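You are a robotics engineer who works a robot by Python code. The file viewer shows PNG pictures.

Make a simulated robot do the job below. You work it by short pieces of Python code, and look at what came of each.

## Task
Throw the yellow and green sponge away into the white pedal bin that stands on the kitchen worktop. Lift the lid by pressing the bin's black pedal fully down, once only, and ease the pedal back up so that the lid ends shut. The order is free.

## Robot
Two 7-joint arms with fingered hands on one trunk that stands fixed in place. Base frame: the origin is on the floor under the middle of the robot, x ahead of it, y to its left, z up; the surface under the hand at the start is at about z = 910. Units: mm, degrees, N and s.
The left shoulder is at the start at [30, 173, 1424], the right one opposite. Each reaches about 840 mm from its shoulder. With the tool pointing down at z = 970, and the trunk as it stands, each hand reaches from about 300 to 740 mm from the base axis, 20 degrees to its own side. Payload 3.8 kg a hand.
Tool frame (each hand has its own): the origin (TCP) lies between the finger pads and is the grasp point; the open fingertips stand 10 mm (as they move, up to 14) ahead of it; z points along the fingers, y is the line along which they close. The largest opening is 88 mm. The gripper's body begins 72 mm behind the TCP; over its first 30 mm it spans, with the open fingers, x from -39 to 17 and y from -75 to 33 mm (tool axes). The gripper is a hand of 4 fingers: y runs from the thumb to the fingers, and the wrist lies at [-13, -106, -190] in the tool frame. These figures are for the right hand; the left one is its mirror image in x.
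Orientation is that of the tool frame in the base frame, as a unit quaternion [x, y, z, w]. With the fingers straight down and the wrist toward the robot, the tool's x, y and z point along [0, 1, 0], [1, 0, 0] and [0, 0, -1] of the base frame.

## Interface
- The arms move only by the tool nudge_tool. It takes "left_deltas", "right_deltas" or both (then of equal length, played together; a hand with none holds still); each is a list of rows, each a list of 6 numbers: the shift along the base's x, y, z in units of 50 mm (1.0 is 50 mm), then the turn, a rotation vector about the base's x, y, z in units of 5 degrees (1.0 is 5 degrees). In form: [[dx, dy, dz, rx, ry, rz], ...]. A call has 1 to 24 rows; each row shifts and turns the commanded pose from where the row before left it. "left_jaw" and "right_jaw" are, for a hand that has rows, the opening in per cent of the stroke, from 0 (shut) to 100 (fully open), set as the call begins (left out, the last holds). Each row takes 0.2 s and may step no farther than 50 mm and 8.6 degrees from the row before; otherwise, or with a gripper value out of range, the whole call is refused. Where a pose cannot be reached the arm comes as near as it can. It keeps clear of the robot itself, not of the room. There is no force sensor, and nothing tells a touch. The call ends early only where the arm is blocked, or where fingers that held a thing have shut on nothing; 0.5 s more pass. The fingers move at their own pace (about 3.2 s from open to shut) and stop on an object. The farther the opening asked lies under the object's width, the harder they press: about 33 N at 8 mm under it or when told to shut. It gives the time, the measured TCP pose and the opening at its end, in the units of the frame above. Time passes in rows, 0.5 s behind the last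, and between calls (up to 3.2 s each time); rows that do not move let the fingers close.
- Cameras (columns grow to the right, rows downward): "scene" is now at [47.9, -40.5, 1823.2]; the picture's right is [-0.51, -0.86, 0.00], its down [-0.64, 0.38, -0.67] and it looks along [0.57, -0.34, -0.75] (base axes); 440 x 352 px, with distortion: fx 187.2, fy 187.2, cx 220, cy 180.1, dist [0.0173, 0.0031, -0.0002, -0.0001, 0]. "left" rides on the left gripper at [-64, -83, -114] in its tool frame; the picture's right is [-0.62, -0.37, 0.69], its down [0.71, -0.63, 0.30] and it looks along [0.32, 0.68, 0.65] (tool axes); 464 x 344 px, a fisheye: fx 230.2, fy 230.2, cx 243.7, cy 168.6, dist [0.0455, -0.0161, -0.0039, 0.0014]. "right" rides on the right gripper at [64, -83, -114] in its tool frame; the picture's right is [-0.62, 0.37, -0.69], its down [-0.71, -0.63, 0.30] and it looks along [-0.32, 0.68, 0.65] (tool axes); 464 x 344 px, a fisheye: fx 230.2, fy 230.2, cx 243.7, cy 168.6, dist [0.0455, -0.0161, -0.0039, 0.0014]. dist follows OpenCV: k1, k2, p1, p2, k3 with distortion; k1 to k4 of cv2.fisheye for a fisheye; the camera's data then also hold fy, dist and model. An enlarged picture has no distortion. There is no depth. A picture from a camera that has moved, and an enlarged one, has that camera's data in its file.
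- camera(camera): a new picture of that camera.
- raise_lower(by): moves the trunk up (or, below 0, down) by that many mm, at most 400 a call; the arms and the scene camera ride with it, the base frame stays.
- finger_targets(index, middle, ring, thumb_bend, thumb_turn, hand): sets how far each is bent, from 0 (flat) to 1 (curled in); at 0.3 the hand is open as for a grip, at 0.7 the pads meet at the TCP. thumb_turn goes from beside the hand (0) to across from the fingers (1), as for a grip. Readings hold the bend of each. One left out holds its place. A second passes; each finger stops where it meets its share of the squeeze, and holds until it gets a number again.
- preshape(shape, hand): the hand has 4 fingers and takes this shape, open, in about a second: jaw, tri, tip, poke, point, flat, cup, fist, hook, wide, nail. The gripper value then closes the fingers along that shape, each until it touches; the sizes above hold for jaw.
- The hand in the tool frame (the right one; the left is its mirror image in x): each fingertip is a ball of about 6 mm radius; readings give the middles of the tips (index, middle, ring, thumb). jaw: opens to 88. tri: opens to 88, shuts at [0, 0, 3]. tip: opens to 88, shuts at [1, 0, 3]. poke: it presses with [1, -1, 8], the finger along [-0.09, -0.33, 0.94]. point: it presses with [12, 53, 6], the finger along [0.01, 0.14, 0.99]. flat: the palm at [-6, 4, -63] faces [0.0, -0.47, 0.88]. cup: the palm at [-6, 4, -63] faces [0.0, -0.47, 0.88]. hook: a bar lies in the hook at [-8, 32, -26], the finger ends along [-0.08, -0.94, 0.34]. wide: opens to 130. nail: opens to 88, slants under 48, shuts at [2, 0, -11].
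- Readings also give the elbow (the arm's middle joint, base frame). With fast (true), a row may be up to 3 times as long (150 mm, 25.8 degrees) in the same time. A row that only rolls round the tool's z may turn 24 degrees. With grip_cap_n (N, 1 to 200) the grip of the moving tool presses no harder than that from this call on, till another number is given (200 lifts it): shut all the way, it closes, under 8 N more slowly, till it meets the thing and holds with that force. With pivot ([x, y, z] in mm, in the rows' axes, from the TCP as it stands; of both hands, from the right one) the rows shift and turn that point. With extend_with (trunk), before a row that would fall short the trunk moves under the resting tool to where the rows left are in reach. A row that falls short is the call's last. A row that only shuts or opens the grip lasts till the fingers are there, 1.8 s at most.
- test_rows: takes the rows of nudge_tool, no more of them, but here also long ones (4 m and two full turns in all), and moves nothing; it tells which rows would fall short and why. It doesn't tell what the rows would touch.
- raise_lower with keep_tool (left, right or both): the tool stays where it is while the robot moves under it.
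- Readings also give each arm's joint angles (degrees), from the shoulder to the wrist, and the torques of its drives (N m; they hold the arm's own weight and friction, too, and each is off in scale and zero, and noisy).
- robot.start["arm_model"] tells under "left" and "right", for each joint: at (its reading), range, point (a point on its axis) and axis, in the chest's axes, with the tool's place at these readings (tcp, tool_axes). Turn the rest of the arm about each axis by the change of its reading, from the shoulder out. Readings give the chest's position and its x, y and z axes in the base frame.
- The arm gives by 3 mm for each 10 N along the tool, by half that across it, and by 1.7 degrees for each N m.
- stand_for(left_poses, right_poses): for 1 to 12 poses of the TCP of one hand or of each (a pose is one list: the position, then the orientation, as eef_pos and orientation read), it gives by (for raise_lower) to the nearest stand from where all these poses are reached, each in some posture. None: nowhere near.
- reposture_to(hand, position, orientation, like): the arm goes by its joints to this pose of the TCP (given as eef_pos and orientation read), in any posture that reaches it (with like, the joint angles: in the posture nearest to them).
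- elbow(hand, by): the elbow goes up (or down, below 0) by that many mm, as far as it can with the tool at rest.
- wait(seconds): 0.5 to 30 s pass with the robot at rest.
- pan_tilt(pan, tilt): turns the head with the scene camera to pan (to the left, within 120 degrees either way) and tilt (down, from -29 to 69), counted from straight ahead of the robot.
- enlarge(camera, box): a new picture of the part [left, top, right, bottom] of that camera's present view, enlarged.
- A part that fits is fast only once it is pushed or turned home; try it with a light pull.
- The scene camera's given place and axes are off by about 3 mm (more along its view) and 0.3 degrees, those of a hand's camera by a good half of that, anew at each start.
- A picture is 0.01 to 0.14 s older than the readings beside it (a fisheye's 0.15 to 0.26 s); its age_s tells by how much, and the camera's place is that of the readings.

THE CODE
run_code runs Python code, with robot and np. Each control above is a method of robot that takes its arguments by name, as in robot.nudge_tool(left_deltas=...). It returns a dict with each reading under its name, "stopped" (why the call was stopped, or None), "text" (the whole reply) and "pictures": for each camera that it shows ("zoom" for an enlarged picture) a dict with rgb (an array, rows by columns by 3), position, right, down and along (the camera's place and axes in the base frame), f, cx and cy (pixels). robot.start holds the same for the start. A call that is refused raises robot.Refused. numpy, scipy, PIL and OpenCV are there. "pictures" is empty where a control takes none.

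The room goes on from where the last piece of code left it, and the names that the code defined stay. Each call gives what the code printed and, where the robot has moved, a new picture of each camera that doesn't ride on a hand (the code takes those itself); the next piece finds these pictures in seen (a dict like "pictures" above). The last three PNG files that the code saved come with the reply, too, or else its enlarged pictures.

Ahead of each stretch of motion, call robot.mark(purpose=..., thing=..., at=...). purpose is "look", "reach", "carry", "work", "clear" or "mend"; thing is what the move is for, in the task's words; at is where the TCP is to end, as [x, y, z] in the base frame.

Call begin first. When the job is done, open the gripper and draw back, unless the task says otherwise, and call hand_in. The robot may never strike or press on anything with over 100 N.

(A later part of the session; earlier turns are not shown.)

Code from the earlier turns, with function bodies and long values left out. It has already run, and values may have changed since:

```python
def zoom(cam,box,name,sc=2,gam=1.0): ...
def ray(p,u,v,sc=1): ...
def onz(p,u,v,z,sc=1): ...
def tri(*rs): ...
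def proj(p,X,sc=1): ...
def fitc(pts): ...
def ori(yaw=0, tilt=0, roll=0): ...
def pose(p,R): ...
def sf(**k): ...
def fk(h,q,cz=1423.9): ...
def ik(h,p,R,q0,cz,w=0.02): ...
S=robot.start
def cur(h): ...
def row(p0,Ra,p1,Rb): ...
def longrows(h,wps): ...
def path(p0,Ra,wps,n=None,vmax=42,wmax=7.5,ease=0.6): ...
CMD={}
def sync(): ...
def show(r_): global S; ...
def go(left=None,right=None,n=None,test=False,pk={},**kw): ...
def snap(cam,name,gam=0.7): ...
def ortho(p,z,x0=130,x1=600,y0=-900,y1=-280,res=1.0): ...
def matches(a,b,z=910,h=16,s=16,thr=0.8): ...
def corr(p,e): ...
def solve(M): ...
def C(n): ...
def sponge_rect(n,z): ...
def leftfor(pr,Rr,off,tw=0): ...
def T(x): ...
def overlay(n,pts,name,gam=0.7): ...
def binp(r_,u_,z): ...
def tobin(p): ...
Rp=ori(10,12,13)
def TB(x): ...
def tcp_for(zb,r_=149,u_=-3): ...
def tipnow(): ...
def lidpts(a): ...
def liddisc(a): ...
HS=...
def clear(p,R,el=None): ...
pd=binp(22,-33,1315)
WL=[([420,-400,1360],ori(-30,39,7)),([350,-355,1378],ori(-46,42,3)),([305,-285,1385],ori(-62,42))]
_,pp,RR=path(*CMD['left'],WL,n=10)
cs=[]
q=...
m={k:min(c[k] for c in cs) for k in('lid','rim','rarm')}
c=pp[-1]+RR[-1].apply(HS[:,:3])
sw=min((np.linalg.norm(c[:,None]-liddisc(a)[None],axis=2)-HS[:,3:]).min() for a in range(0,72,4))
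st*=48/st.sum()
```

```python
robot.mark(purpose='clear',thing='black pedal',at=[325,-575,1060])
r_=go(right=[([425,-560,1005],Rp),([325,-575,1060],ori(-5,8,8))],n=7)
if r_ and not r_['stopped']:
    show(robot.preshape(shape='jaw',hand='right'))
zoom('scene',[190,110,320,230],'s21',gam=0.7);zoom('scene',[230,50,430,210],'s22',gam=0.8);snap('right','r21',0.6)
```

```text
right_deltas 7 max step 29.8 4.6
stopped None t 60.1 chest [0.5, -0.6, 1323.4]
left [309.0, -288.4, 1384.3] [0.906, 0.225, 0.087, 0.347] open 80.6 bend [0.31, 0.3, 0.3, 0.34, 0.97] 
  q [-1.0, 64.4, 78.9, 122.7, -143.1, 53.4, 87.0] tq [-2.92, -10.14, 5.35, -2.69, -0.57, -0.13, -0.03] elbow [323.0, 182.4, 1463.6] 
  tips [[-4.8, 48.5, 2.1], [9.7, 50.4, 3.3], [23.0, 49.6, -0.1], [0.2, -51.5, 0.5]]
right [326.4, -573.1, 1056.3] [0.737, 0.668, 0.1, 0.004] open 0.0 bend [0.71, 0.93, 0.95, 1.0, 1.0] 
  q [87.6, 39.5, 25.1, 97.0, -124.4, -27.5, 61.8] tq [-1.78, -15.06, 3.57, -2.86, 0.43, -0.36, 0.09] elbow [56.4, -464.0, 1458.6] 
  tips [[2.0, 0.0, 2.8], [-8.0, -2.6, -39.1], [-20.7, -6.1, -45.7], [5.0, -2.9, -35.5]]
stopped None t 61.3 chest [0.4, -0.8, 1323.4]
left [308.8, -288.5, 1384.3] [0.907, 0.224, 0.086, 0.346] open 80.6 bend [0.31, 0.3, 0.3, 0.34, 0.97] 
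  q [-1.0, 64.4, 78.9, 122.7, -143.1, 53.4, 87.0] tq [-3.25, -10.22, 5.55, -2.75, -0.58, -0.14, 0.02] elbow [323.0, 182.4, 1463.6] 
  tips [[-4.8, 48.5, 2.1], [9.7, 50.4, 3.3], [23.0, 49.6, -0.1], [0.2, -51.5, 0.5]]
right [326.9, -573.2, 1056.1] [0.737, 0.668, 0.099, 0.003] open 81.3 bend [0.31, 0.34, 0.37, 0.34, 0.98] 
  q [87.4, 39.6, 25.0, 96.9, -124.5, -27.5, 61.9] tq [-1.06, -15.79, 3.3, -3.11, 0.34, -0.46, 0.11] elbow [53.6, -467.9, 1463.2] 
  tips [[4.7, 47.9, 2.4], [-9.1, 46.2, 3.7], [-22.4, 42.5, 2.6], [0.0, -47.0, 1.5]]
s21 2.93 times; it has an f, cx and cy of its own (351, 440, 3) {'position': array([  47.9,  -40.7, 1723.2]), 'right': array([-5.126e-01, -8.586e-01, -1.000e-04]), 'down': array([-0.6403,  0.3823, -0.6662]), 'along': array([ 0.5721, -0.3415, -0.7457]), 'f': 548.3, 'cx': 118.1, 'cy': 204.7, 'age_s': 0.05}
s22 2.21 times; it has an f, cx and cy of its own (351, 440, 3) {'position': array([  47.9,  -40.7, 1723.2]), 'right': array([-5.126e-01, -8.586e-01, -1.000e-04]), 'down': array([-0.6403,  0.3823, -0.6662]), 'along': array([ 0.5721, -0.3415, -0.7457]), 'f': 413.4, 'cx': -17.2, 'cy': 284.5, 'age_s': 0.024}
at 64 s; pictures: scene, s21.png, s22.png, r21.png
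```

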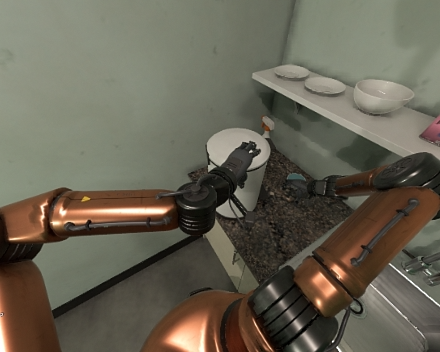

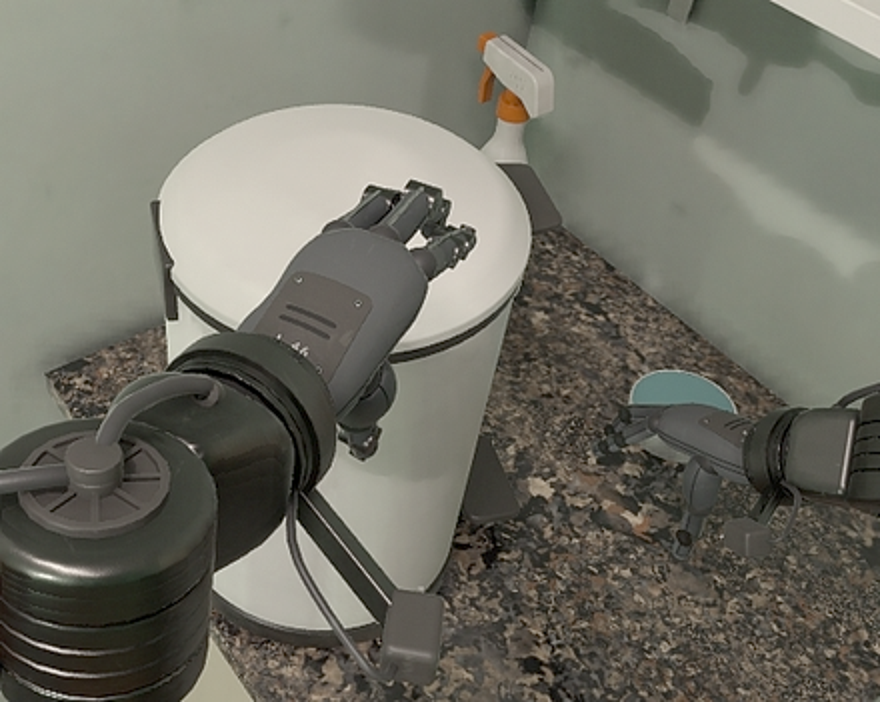

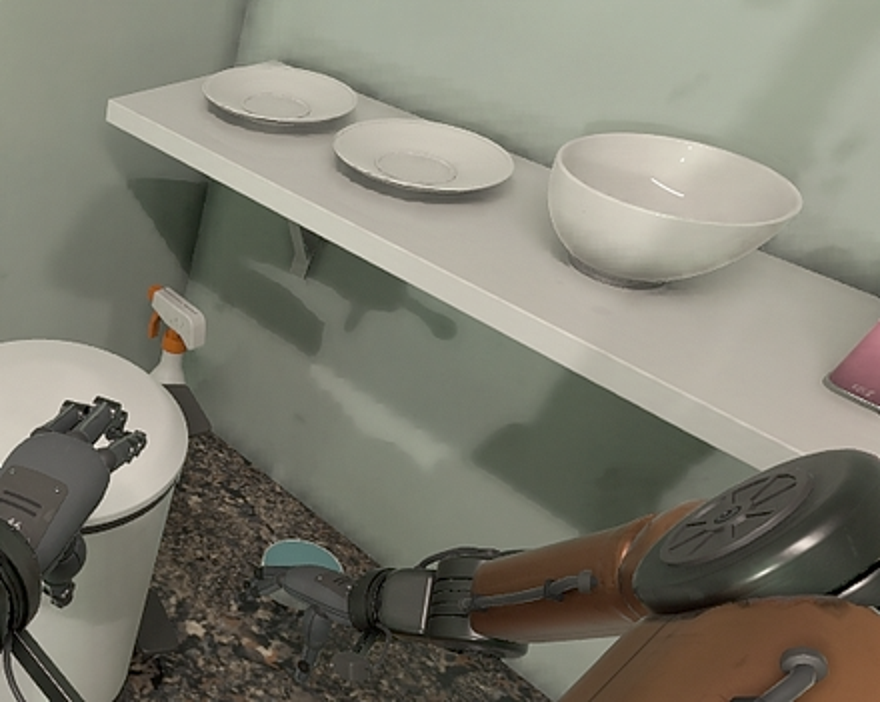

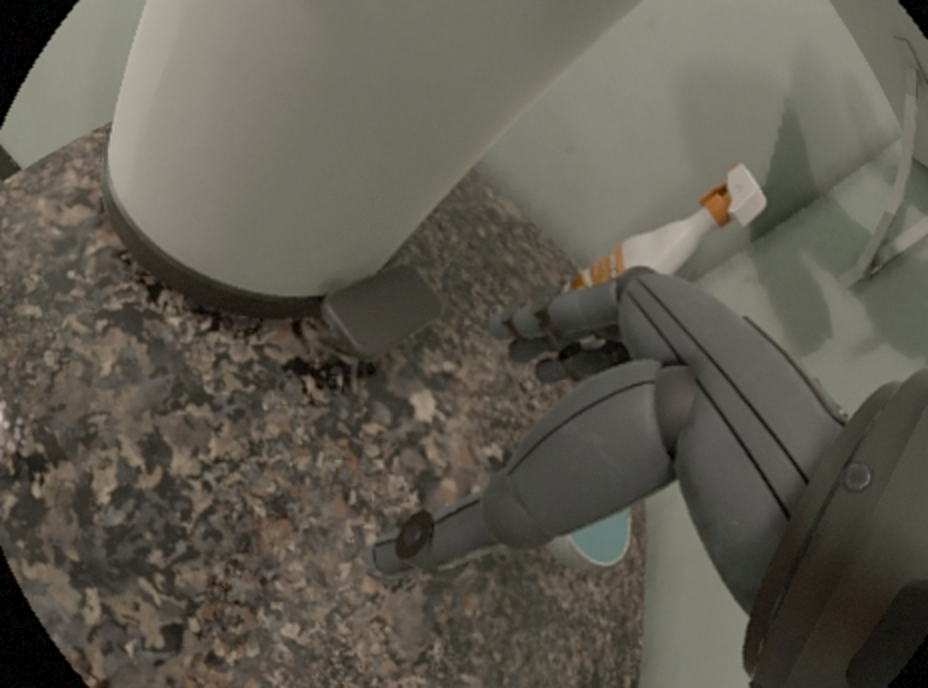

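Request:
hand_in()

```text
Handed in.
```

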